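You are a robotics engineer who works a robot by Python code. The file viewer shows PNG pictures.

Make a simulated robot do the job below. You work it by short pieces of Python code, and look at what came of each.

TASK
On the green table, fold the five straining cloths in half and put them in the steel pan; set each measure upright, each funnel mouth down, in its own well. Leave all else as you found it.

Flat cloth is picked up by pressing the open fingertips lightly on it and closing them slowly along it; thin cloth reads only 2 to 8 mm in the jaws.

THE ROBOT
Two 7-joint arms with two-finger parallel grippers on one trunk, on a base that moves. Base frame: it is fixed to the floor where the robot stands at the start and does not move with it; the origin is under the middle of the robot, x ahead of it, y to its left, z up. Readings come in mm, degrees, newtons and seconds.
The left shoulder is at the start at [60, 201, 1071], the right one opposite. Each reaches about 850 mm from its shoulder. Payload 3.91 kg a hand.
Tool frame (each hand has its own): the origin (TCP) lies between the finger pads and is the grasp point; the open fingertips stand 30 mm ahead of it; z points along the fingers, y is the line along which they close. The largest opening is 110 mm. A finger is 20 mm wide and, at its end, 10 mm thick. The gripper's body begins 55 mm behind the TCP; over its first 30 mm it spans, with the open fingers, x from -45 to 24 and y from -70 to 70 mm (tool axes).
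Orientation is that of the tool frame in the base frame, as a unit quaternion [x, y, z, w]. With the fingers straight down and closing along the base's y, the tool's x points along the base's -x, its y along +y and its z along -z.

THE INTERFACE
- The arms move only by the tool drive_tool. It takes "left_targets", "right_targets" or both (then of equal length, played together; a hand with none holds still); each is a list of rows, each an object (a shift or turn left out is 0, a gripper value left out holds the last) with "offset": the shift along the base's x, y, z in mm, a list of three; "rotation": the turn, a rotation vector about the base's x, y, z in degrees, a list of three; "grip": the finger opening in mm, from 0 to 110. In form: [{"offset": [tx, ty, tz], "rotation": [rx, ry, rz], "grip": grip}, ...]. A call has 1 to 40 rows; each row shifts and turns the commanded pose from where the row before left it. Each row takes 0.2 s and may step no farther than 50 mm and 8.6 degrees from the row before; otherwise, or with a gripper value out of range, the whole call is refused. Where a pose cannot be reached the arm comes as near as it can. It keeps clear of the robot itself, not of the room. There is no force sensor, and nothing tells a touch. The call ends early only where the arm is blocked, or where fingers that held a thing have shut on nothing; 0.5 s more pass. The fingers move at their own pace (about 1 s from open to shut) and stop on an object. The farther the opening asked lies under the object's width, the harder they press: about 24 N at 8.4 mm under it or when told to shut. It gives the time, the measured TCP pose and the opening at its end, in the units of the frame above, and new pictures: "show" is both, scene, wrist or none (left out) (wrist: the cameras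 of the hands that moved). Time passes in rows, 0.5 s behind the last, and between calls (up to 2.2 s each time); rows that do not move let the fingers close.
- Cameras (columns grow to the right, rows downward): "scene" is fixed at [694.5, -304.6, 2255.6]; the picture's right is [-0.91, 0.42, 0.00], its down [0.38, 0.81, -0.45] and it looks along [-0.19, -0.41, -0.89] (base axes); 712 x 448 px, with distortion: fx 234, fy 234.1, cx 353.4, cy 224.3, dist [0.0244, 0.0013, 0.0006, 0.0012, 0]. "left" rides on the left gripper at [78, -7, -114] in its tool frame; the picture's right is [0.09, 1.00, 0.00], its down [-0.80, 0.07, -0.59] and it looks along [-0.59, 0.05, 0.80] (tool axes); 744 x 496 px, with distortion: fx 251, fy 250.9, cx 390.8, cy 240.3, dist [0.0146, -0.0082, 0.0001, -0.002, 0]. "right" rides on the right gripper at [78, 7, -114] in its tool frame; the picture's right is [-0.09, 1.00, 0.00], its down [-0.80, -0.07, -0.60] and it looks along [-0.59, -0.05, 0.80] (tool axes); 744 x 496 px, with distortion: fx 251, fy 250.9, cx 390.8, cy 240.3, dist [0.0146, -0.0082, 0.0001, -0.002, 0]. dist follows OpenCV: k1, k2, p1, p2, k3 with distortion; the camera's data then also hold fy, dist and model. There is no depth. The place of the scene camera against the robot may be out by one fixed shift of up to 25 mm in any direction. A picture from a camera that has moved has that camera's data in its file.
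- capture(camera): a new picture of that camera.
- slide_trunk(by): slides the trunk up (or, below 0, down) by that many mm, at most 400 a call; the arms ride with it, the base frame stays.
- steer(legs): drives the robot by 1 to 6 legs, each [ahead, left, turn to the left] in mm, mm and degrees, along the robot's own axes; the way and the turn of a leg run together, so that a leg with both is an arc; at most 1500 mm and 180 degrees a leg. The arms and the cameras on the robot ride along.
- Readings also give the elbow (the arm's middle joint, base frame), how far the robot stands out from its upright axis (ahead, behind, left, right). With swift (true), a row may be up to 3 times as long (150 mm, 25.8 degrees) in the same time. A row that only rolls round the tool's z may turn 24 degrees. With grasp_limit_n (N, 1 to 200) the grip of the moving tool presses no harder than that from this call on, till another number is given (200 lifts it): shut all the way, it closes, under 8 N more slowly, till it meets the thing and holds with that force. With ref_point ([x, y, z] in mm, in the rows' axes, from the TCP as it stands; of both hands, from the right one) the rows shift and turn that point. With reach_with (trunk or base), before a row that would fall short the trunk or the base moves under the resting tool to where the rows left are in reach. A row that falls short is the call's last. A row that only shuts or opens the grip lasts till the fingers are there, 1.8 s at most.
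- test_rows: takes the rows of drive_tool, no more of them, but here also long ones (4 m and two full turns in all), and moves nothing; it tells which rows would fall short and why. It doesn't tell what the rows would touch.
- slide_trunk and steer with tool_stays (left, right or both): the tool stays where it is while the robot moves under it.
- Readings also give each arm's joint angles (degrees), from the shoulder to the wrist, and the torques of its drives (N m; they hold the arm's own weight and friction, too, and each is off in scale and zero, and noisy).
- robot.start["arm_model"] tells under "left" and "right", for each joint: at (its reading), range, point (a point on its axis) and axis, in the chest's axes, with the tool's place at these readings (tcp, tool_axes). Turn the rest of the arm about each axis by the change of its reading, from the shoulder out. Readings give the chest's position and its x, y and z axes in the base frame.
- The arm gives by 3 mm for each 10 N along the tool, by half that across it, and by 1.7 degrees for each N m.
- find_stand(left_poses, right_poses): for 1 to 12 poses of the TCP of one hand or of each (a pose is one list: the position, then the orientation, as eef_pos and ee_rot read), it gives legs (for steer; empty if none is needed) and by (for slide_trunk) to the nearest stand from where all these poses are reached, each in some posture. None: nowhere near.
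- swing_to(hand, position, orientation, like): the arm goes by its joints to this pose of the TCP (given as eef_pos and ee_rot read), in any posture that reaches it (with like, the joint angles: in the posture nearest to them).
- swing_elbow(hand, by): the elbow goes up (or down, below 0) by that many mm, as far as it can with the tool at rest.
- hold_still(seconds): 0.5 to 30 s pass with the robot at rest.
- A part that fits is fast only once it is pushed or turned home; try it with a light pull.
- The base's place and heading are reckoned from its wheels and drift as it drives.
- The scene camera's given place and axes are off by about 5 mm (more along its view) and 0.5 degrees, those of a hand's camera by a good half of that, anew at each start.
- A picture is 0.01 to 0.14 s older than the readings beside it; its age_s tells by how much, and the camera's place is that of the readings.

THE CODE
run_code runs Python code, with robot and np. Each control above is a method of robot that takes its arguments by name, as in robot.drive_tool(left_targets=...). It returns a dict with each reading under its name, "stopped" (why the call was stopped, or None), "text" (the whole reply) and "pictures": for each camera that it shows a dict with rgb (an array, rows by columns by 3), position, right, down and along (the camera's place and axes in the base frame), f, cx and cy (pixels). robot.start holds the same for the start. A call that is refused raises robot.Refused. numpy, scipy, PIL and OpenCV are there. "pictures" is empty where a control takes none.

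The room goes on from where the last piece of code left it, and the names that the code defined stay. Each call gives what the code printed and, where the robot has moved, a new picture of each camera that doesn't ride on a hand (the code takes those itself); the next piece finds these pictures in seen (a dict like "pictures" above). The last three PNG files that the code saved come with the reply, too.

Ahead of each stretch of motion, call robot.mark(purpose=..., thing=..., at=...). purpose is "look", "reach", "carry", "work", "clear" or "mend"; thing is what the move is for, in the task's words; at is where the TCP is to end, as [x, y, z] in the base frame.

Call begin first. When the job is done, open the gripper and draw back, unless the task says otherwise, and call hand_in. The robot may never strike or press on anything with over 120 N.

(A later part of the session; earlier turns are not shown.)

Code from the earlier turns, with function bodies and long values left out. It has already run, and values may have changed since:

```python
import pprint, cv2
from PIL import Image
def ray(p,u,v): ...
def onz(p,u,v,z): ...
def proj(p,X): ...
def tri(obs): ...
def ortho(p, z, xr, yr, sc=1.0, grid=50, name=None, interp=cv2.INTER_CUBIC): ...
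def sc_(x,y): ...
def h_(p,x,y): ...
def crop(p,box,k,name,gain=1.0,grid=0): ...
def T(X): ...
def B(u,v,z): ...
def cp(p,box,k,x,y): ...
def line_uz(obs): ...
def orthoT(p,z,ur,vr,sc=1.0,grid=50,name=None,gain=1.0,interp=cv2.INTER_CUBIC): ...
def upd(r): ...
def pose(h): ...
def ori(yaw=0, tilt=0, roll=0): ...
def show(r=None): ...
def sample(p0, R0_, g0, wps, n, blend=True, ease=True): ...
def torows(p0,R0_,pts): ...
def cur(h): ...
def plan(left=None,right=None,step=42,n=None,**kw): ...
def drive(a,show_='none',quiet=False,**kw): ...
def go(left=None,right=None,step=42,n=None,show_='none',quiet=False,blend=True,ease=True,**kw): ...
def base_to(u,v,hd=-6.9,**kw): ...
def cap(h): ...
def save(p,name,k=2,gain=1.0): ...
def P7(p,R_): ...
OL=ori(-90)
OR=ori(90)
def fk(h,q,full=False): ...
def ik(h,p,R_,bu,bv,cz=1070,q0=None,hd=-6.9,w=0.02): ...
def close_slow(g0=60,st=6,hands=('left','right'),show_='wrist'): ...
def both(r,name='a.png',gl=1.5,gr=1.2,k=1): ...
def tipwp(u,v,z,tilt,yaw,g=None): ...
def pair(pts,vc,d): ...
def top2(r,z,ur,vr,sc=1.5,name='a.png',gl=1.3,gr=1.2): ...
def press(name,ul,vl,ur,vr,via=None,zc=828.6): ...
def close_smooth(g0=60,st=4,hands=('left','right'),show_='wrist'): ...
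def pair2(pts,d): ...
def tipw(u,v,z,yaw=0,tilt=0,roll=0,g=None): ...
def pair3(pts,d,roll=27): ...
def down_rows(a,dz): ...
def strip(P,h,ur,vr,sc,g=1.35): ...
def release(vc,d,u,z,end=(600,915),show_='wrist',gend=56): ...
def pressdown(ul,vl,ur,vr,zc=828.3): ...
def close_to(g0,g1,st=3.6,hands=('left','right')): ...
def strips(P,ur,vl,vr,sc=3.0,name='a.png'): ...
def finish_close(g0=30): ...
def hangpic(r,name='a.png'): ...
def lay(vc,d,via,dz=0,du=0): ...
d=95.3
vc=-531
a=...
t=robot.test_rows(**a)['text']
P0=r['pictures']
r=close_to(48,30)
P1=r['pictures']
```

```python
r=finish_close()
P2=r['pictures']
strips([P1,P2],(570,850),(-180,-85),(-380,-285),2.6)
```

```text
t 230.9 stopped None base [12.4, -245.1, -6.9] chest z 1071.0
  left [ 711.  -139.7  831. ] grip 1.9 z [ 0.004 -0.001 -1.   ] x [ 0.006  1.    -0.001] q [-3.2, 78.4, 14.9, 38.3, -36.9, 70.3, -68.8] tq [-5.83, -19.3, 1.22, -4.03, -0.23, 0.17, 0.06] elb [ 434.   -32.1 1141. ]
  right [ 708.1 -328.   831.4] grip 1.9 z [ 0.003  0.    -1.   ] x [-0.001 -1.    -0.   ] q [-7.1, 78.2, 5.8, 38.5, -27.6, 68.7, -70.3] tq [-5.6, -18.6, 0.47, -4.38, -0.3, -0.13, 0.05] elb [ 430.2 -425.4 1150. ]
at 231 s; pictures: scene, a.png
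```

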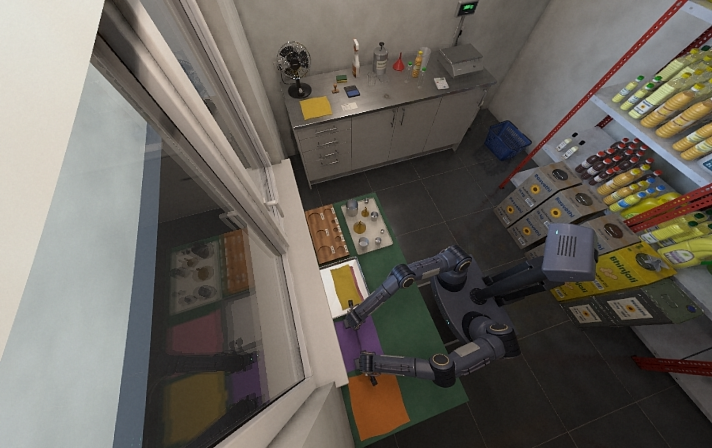

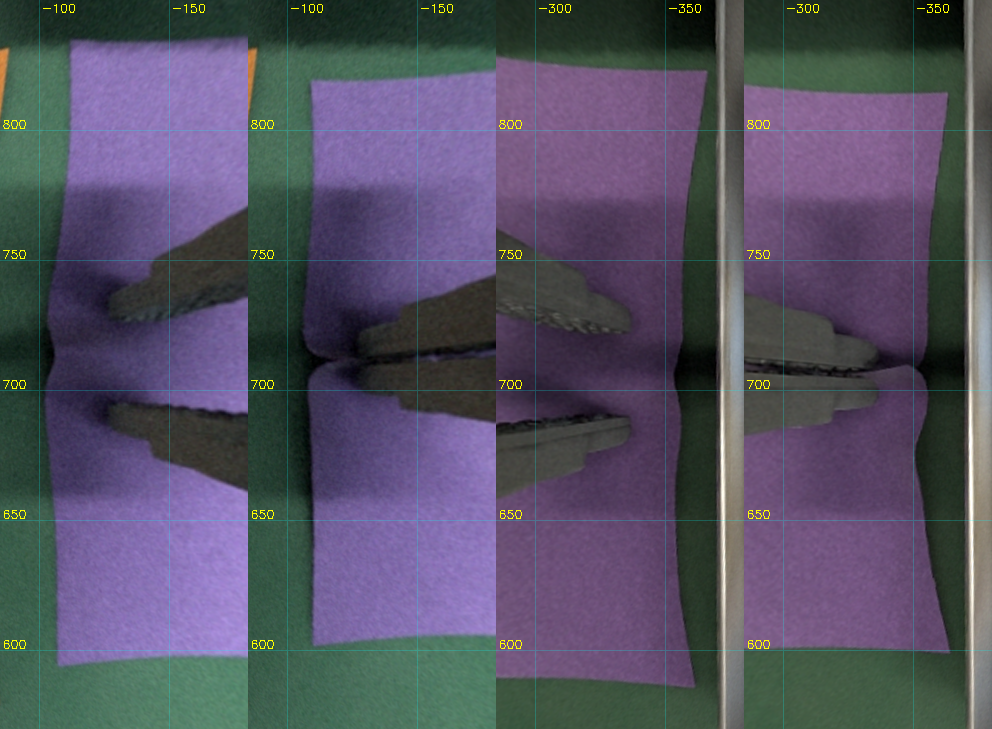

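```python
robot.mark(purpose='work',thing='fold the purple straining cloth in half',at=[float(x) for x in B(690,-139,997)])
a=plan(left=[(B(709,-139,900),OL),(B(690,-138.5,997),OL)],right=[(B(707.5,-328,900),OR),(B(690,-328.5,997),OR)],step=22)
t=robot.test_rows(**a)['text'];print(t)
if 'every' in t:
    r=drive(a,'wrist'); hangpic(r)
```

```text
every row is in reach
t 233.2 stopped None base [12.4, -245.1, -6.9] chest z 1070.9
  left [ 689.9 -139.6  997.5] grip 1.9 z [ 0.    -0.003 -1.   ] x [ 0.004  1.    -0.003] q [-8.1, 62.0, 16.1, 42.0, -33.5, 84.2, -68.1] tq [-6.45, -19.65, 1.63, -5.64, -0.35, 0.09, 0.09] elb [ 398.6  -22.3 1235. ]
  right [ 690.4 -328.2  996.8] grip 1.9 z [ 0.003  0.    -1.   ] x [-0.001 -1.    -0.   ] q [-12.2, 62.5, 6.9, 40.8, -25.6, 83.2, -69.9] tq [-6.44, -20.27, 1.01, -6.46, -0.31, 0.22, 0.07] elb [ 395.1 -434.7 1240. ]
at 234 s; pictures: scene, a.png
```

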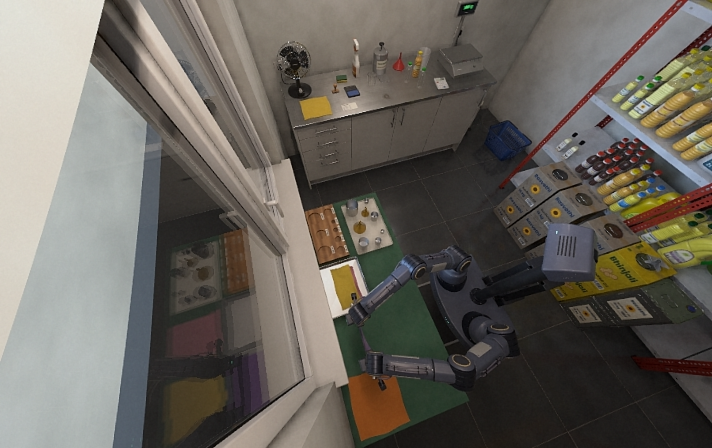

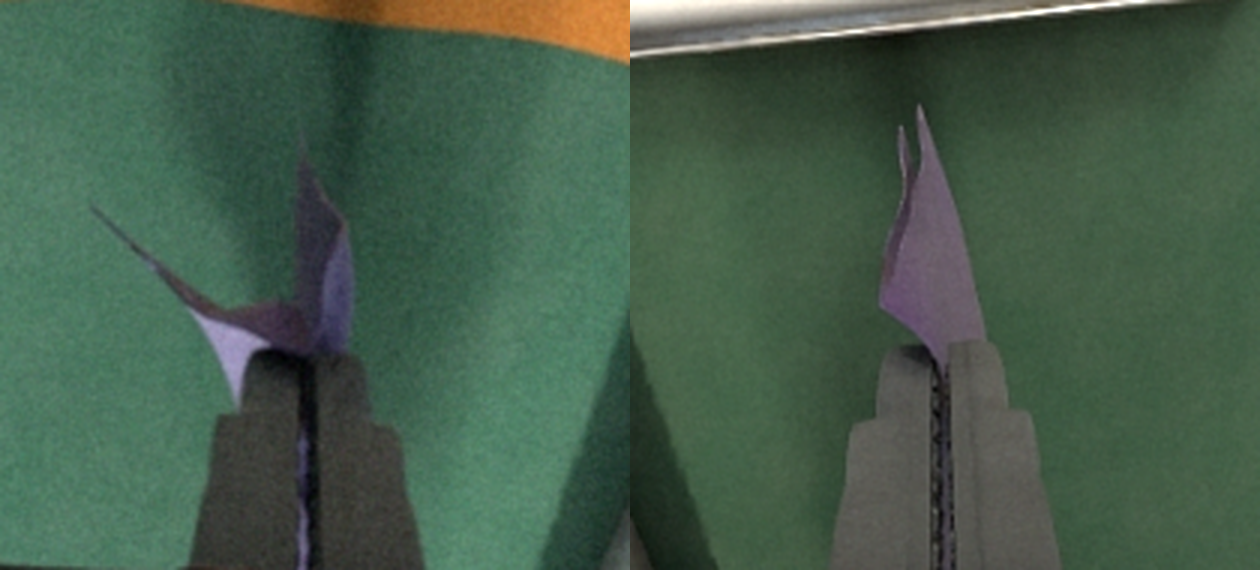

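```python
pl=cap('left');pr=cap('right');ps=cap('scene')
a1=crop(pl,(250,40,540,300),3,'a.png',1.4);a2=crop(pr,(250,40,540,300),3,'a.png',1.2); Image.fromarray(np.hstack([a1,a2])).save('a.png')
crop(ps,(320,280,420,400),8,'b.png',1.4)
save(pr,'c.png',2,1.3)
```

```text
at 234 s; pictures: a.png, b.png, c.png
```

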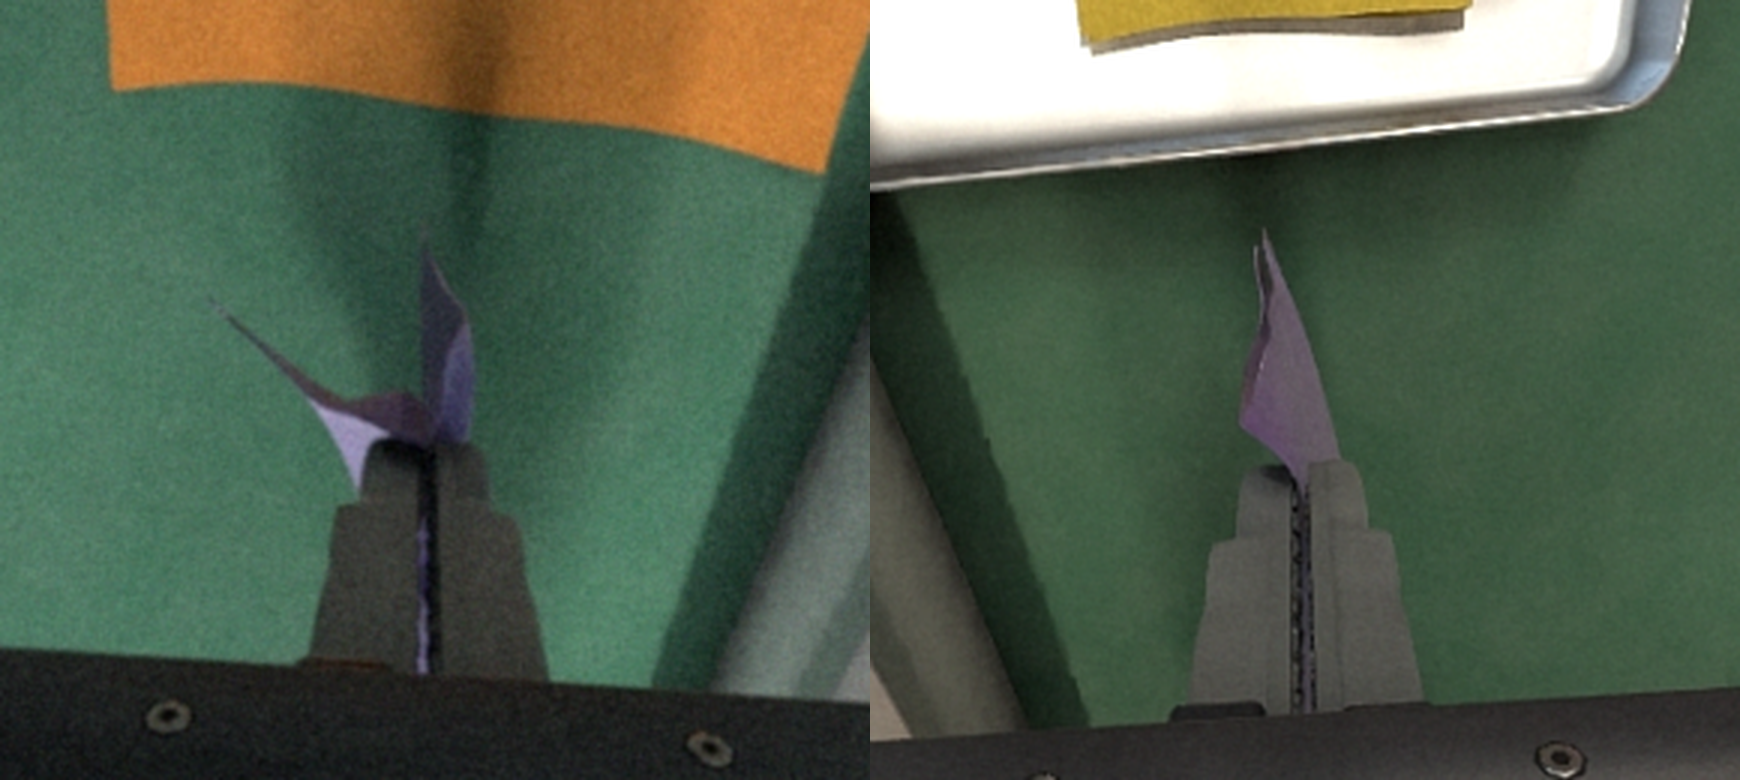

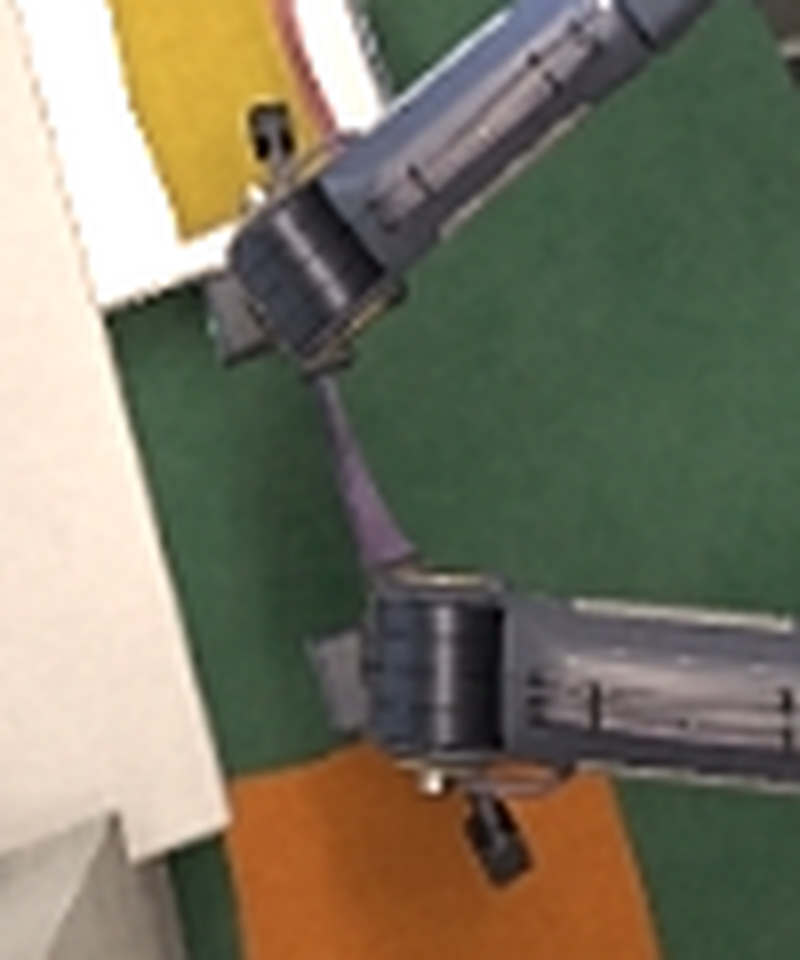

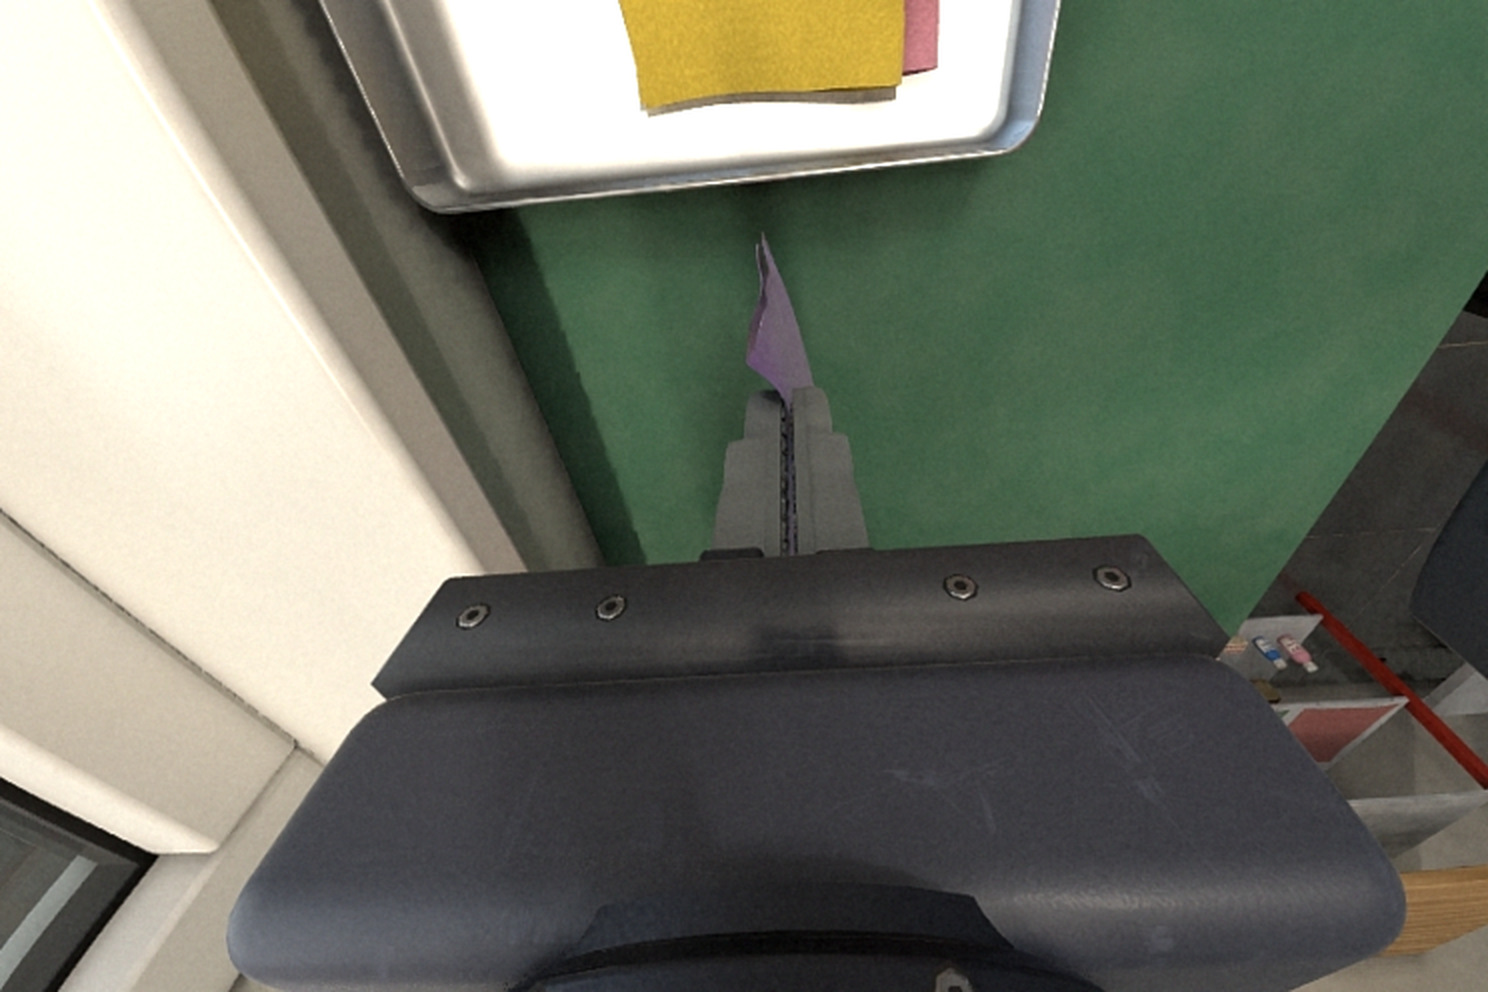

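```python
def onsphere(p,x,y,C,Rr):
    o=np.array(p['position'],float); d=onz(p,x,y,0)-o; d/=np.linalg.norm(d)
    b=d@(o-C); c=(o-C)@(o-C)-Rr**2; disc=b*b-c
    return o+d*(-b+np.sqrt(max(disc,0)))
C=B(690,-139.6,967.5)
for xy in [(320,139),(392,115)]:
    print(T(onsphere(pl,*xy,C,112)))
robot.mark(purpose='carry',thing='purple straining cloth to the steel pan',at=[float(x) for x in B(640,-436,862)])
r=base_to(40,-450)
```

```text
[ 625.4 -128.4  876.7]
[ 688.2 -106.3  860.6]
t 236.4 stopped None base [-13.6, -443.8, -6.9] chest z 1070.9
  left [ 688.1 -343.5  997.8] grip 1.9 z [ 0.    -0.003 -1.   ] x [ 0.004  1.    -0.003] q [-8.1, 61.8, 16.1, 42.3, -33.5, 84.2, -68.0] tq [-6.06, -19.54, 1.45, -5.97, -0.4, 0.2, 0.05] elb [ 397.  -225.9 1236. ]
  right [ 689.4 -532.4  997.1] grip 1.9 z [ 0.001  0.001 -1.   ] x [-0.001 -1.    -0.001] q [-12.2, 62.4, 6.9, 40.8, -25.6, 83.2, -69.9] tq [-6.13, -20.22, 0.94, -6.29, -0.33, 0.16, -0.01] elb [ 394.5 -638.2 1240. ]
at 237 s; pictures: scene
```

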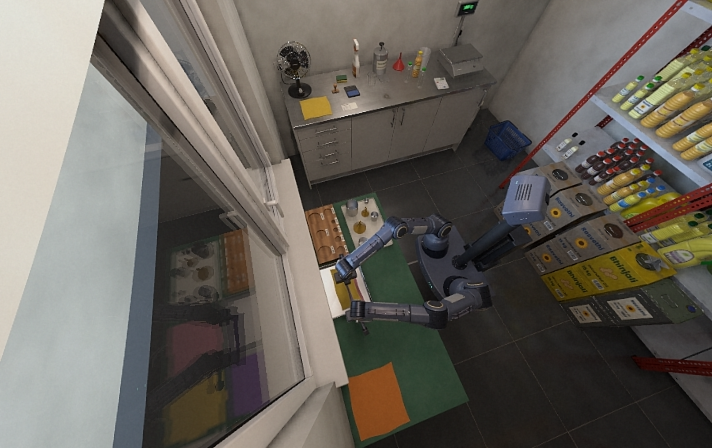

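```python
vc=-531;d=95.6;dz=8;du=0
a=plan(**pair2([(705,-490,974,12),(735+du,vc,972+dz,22),(780+du,vc,954+dz,25),(786+du,vc,938+dz,25)],d),step=32)
t=robot.test_rows(**a)['text']; print(t)
if 'every' in t:
    r=drive(a,'wrist')
    a1=crop(r['pictures']['left'],(200,20,540,300),3,'a.png',1.4);a2=crop(r['pictures']['right'],(250,20,590,300),3,'a.png',1.2); Image.fromarray(np.hstack([a1,a2])).save('a.png')
```

```text
every row is in reach
t 238.8 stopped None base [-13.6, -443.7, -6.9] chest z 1071.0
  left [ 772.9 -436.8  973.3] grip 1.9 z [ 0.422 -0.001 -0.907] x [ 0.001  1.    -0.001] q [-17.0, 71.7, 11.2, 35.3, -42.6, 60.4, -58.2] tq [-5.36, -21.89, 0.52, -6.02, -0.67, -0.24, 0.07] elb [ 409.2 -293.  1203. ]
  right [ 773.7 -626.5  973.5] grip 1.9 z [ 0.426  0.001 -0.905] x [ 0.002 -1.    -0.   ] q [-2.8, 58.4, 4.8, 50.2, -31.9, 50.3, -74.2] tq [-5.18, -20.79, 1.02, -6.74, -0.49, -0.25, -0.01] elb [ 388.9 -691.3 1242. ]
at 240 s; pictures: scene
```

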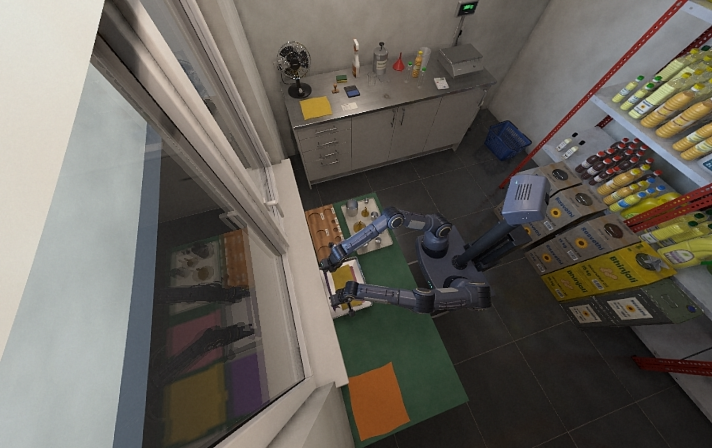

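```python
pl=cap('left');pr=cap('right')
a1=crop(pl,(200,20,540,300),3,'x1.png',1.4);a2=crop(pr,(250,20,590,300),3,'x2.png',1.2)
C=B(786,-436.8,946)
```

```text
at 240 s; pictures: x1.png, x2.png
```

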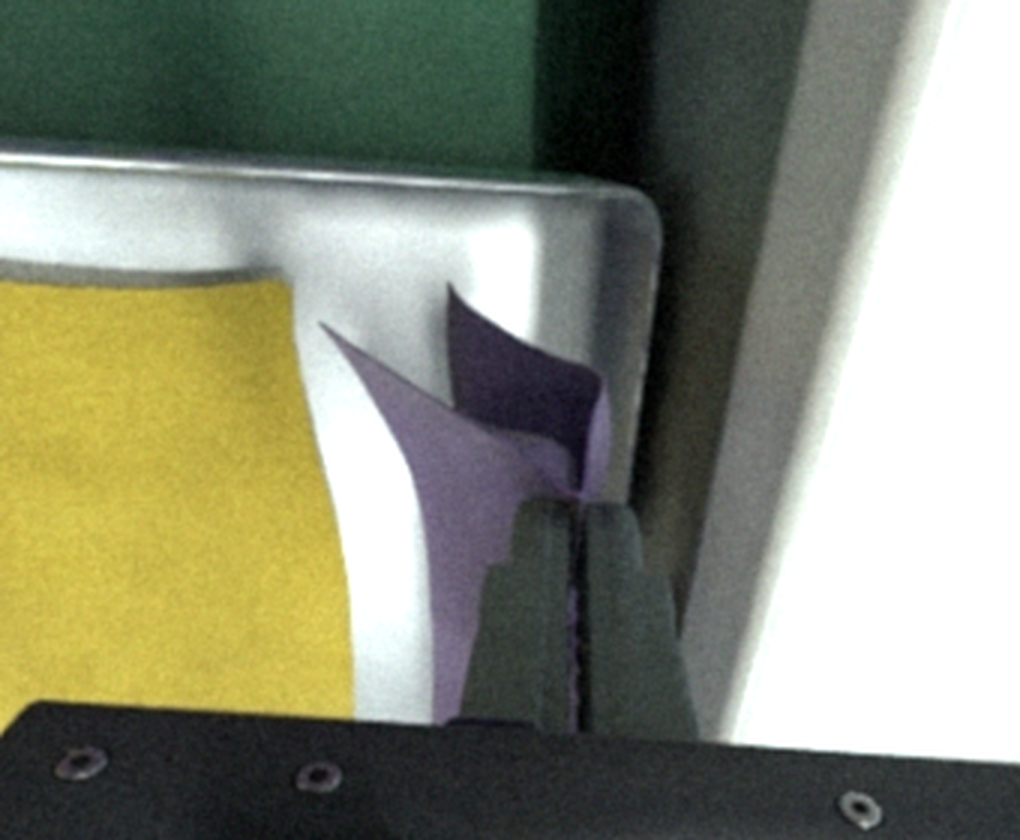

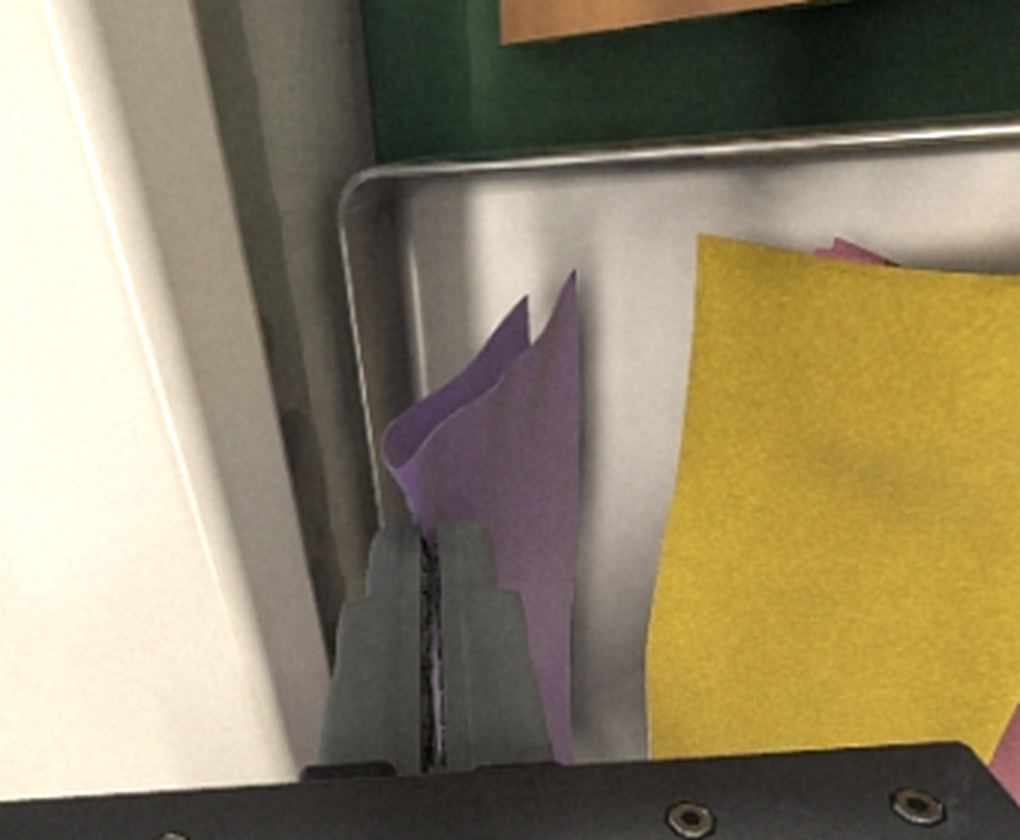

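```python
a=plan(**pair2([(782,vc,918,25),(748,vc,896,25),(705,vc,871,25),(668,vc,848,25),(642,vc,834,25)],d),step=13)
t=robot.test_rows(**a)['text']; print(t)
if 'every' in t:
    r=drive(a,'wrist')
    crop(r['pictures']['left'],(250,60,620,280),4,'a.png',1.3);crop(r['pictures']['right'],(170,70,540,290),4,'b.png',1.3)
```

```text
every row is in reach
t 243.9 stopped None base [-13.6, -443.7, -6.9] chest z 1071.4
  left [ 629.1 -436.3  862.3] grip 1.9 z [ 0.423 -0.002 -0.906] x [ 0.002  1.    -0.002] q [-23.9, 60.1, -3.3, 85.0, -55.9, 29.1, -23.4] tq [-4.14, -16.93, 0.14, -4.7, -0.25, 0.55, 0.04] elb [ 370.1 -294.7 1270. ]
  right [ 628.7 -626.6  861.1] grip 1.9 z [ 0.424  0.002 -0.905] x [ 0.002 -1.    -0.002] q [-10.2, 49.3, -12.9, 95.2, -42.2, 14.9, -51.7] tq [-3.77, -16.83, -0.44, -4.53, -0.16, 0.21, 0.0] elb [ 353.8 -676.4 1294. ]
at 244 s; pictures: scene, a.png, b.png
```

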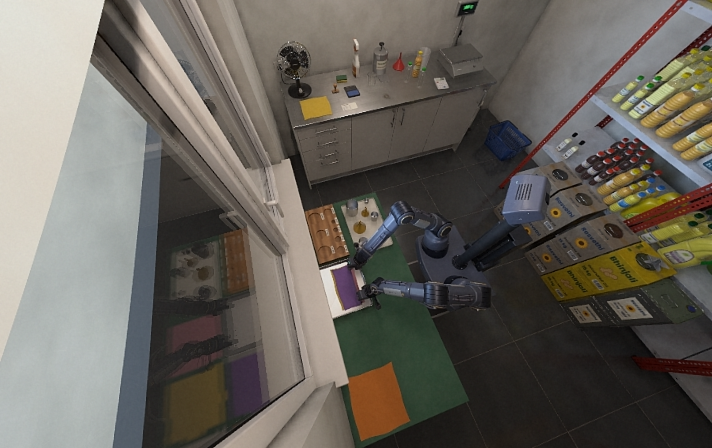

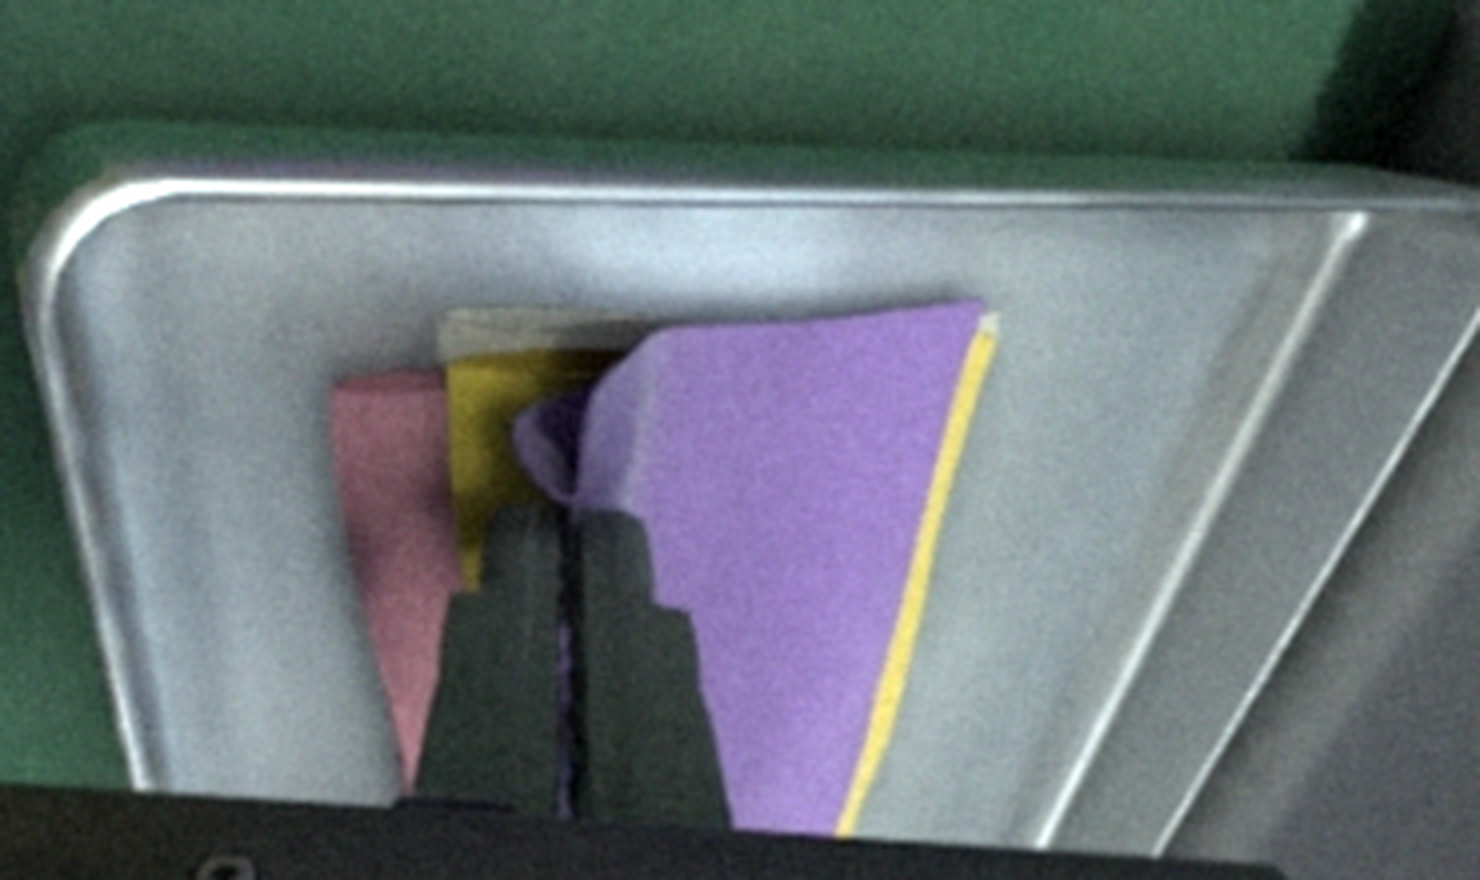

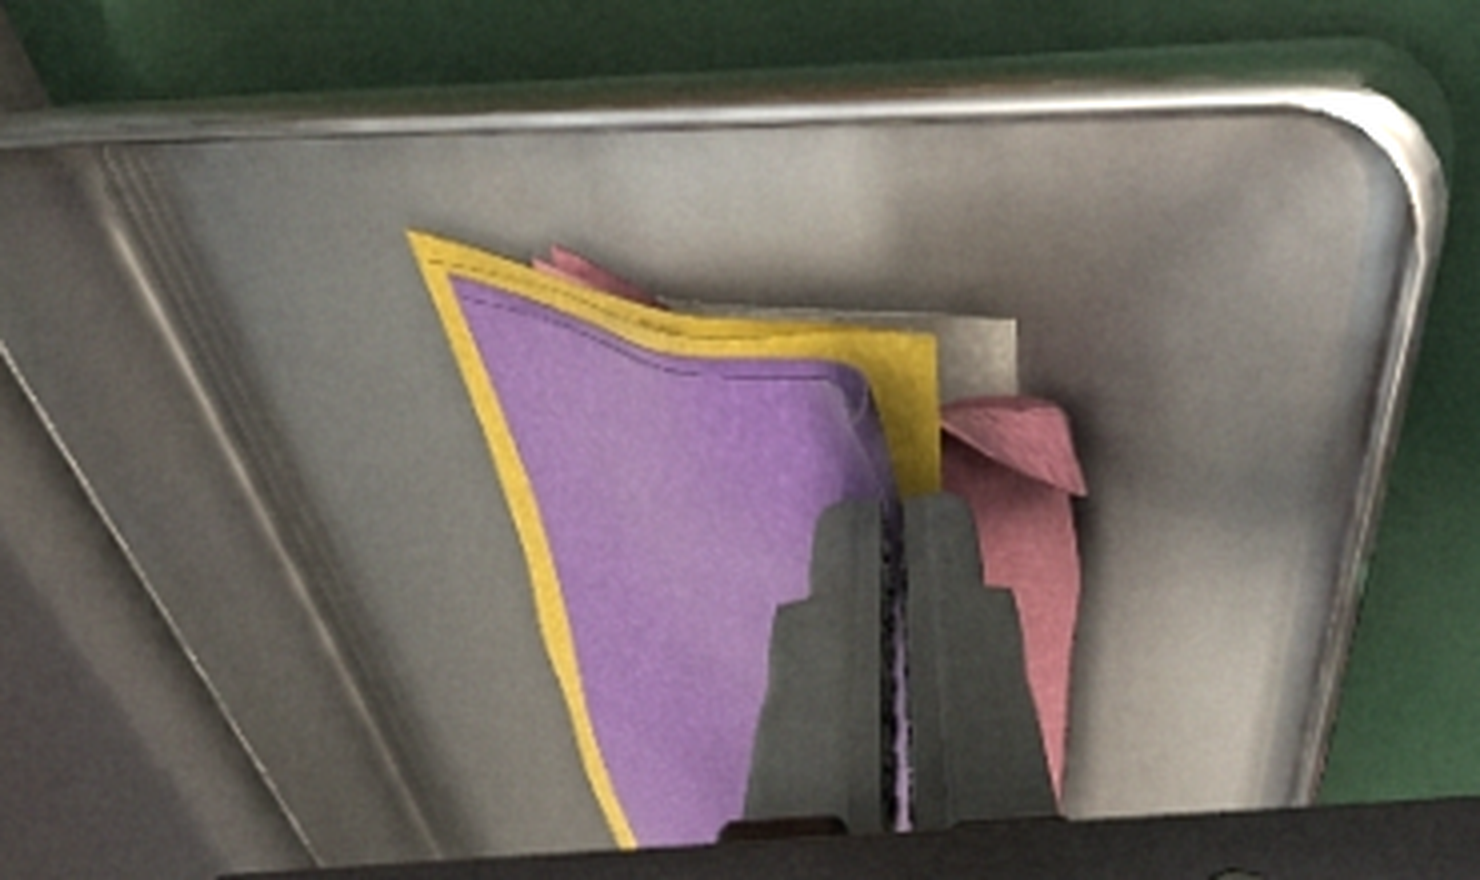

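```python
def avgcap(h,n=8):
    ps=[cap(h) for _ in range(n)]
    p=dict(ps[-1]); p['rgb']=np.mean([q['rgb'].astype(float) for q in ps],0).round().astype(np.uint8); return p
pl=avgcap('left',8)
crop(pl,(350,115,520,240),8,'a.png',1.5)
orthoT(pl,815,(590,790),(-520,-380),5,20,'b.png',1.4)
```

```text
at 244 s; pictures: a.png, b.png
```

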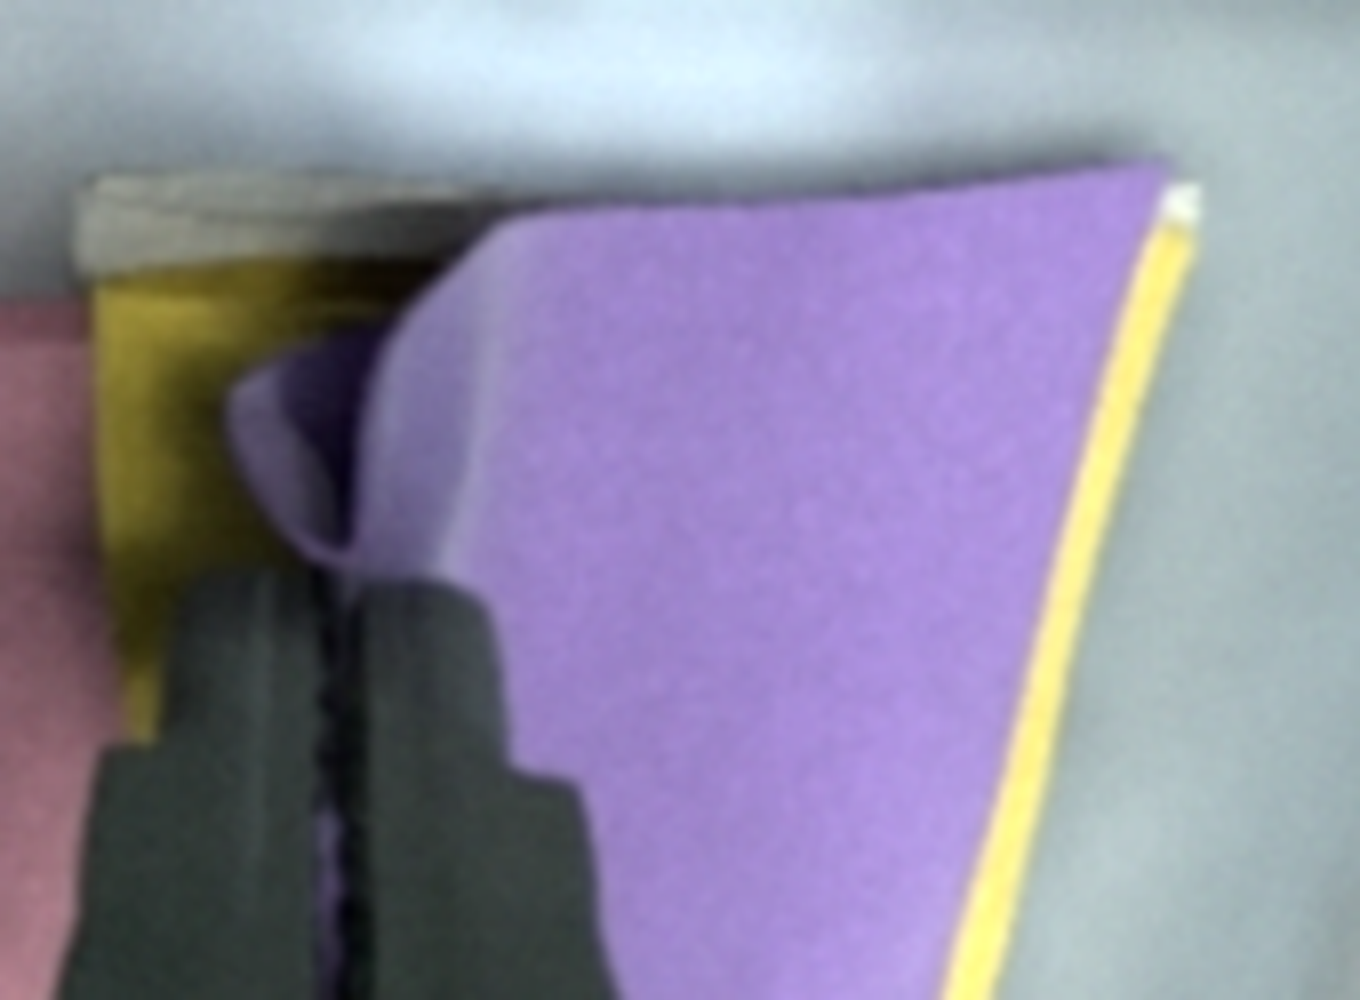

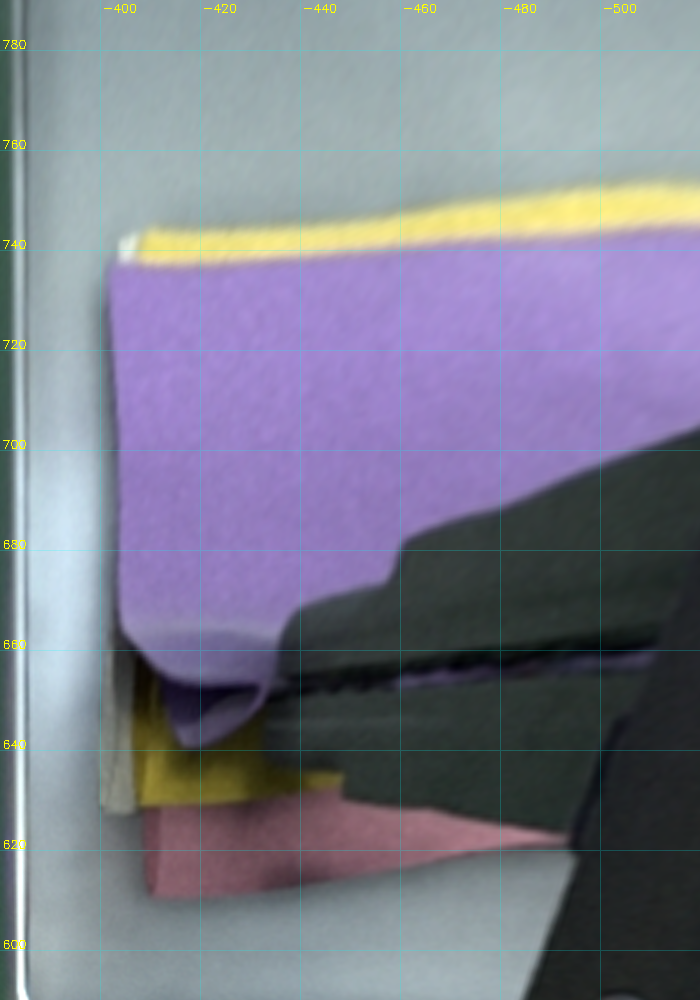

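```python
a=plan(**pair2([(628,vc,830,21)],d+0.4),step=6)
t=robot.test_rows(**a)['text']; print(t)
if 'every' in t:
    r=drive(a,'wrist')
    pl=avgcap('left',4)
    crop(pl,(350,115,520,240),6,'a.png',1.5);crop(r['pictures']['right'],(250,110,460,240),5,'b.png',1.3)
```

```text
every row is in reach
t 245.6 stopped None base [-13.6, -443.7, -6.9] chest z 1071.4
  left [ 616.5 -436.   857.6] grip 1.9 z [ 0.357 -0.001 -0.934] x [ 0.001  1.    -0.001] q [-21.6, 60.0, 0.1, 84.8, -52.6, 32.7, -27.5] tq [-3.98, -17.78, 0.63, -4.61, -0.24, 0.55, 0.02] elb [ 373.8 -284.1 1267. ]
  right [ 616.5 -626.5  857.7] grip 1.9 z [ 0.362  0.005 -0.932] x [ 0.001 -1.    -0.005] q [-7.6, 48.7, -9.1, 95.1, -40.5, 19.7, -54.5] tq [-4.5, -16.95, -0.44, -4.31, -0.34, 0.01, 0.07] elb [ 353.3 -688.5 1293. ]
at 246 s; pictures: scene, a.png, b.png
```

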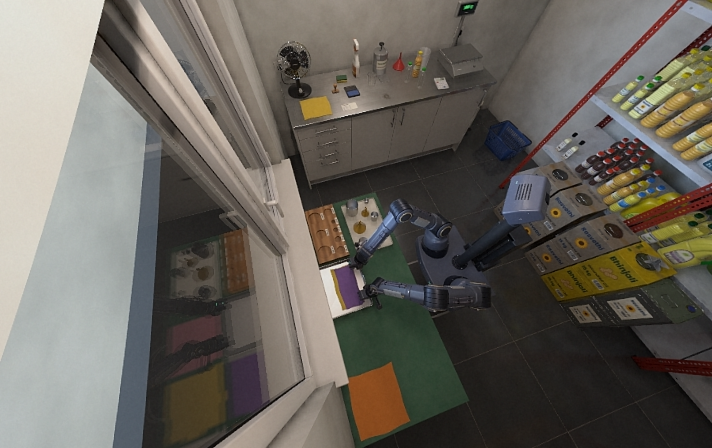

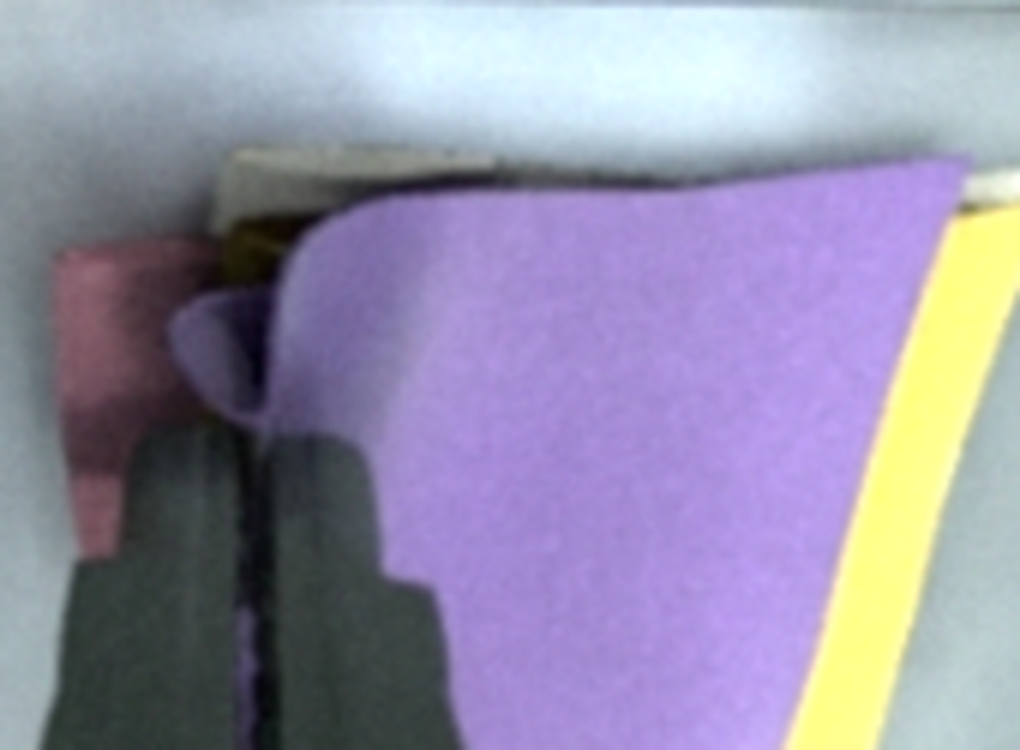

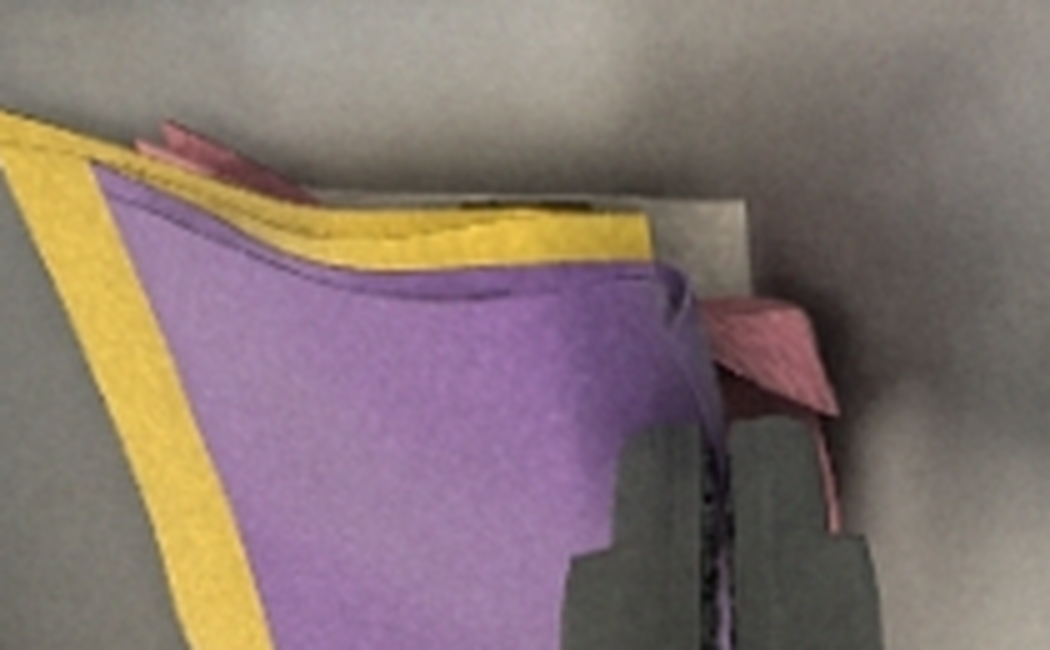

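```python
ps=[cap('left') for _ in range(20)]
m=np.mean([q['rgb'].astype(float) for q in ps],0)
x0,y0,x1,y1=365,125,520,270
c=m[y0:y1,x0:x1].mean(2)
c2=cv2.resize(c,None,fx=7,fy=7,interpolation=cv2.INTER_CUBIC)
med=np.median(c[40:70,70:120]); print(med)
im=np.clip((c2-med)*7+128,0,255).astype(np.uint8)
Image.fromarray(im).save('a.png')
c3=cv2.resize(m[130:165,370:520],None,fx=10,fy=10,interpolation=cv2.INTER_CUBIC)
Image.fromarray(np.clip((c3/255)**0.55*330,0,255).astype(np.uint8)).save('b.png')
```

```text
117.72500000000001
at 246 s; pictures: a.png, b.png
```

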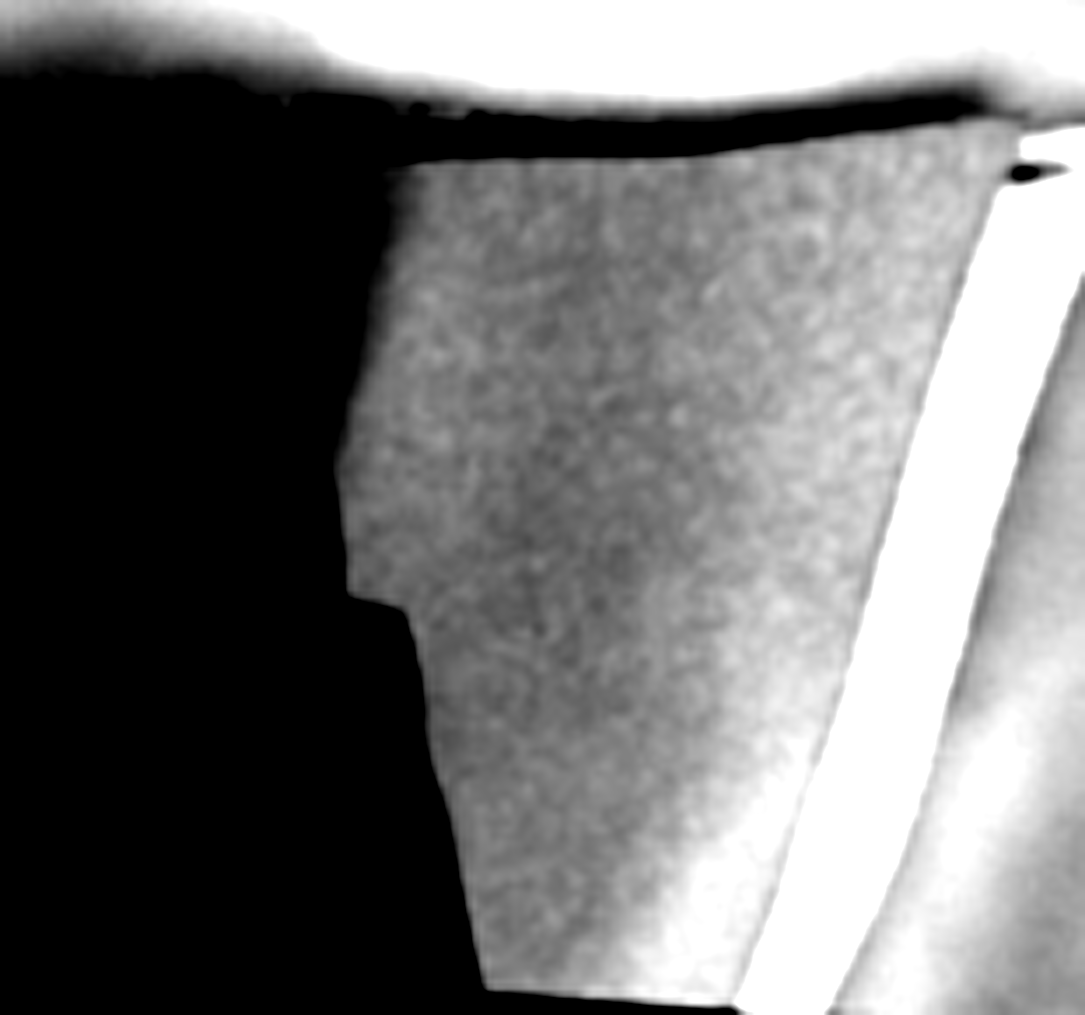

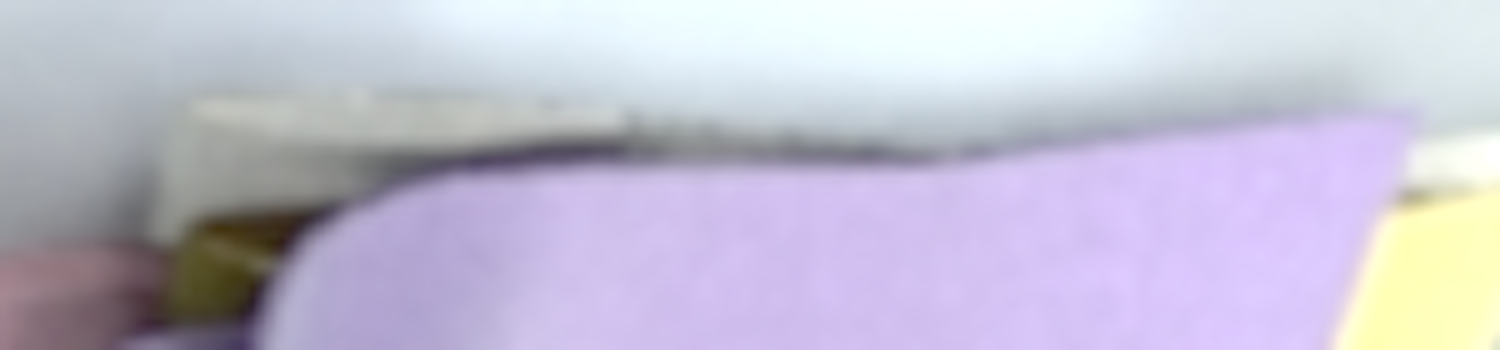

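```python
robot.mark(purpose='clear',thing='purple straining cloth',at=[float(x) for x in B(620,-400,950)])
dd=d+0.4
L=[tipwp(616,vc+dd,846,20,-90,24),tipwp(604,vc+dd+4,884,14,-90,40),tipwp(625,vc+dd+45,920,4,-90,48)]
Rr=[tipwp(616,vc-dd,846,20,90,24),tipwp(604,vc-dd+4,884,14,90,40),tipwp(625,vc-dd+45,920,4,90,48)]
a=plan(left=L,right=Rr,step=24)
for k in a:
    for row in a[k]: row['grip']=max(row['grip'],18.0)
    a[k]=[{'grip':18.0}]+a[k]
t=robot.test_rows(**a)['text']; print(t)
if 'every' in t:
    r=drive(a,'wrist')
    top2(r,815,(560,870),(-720,-340),2.0,'c.png')
    crop(r['pictures']['left'],(300,130,620,300),4,'a.png',1.4)
```

```text
every row is in reach
t 248.5 stopped None base [-13.6, -443.7, -6.9] chest z 1071.4
  left [ 623.3 -389.9  949.2] grip 47.1 z [ 0.074 -0.001 -0.997] x [ 0.001  1.    -0.001] q [-11.1, 54.1, 13.4, 70.4, -35.1, 63.7, -53.6] tq [-6.38, -17.23, 2.96, -5.3, 0.02, -0.02, 0.01] elb [ 370.4 -222.1 1276. ]
  right [ 622.9 -582.2  949.9] grip 47.5 z [ 0.071  0.001 -0.997] x [-0.001 -1.    -0.001] q [-7.6, 47.6, 3.8, 75.5, -27.2, 59.2, -66.0] tq [-5.95, -17.3, 1.86, -5.16, 0.01, -0.07, 0.07] elb [ 348.6 -691.1 1297. ]
at 249 s; pictures: scene, c.png, a.png
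```

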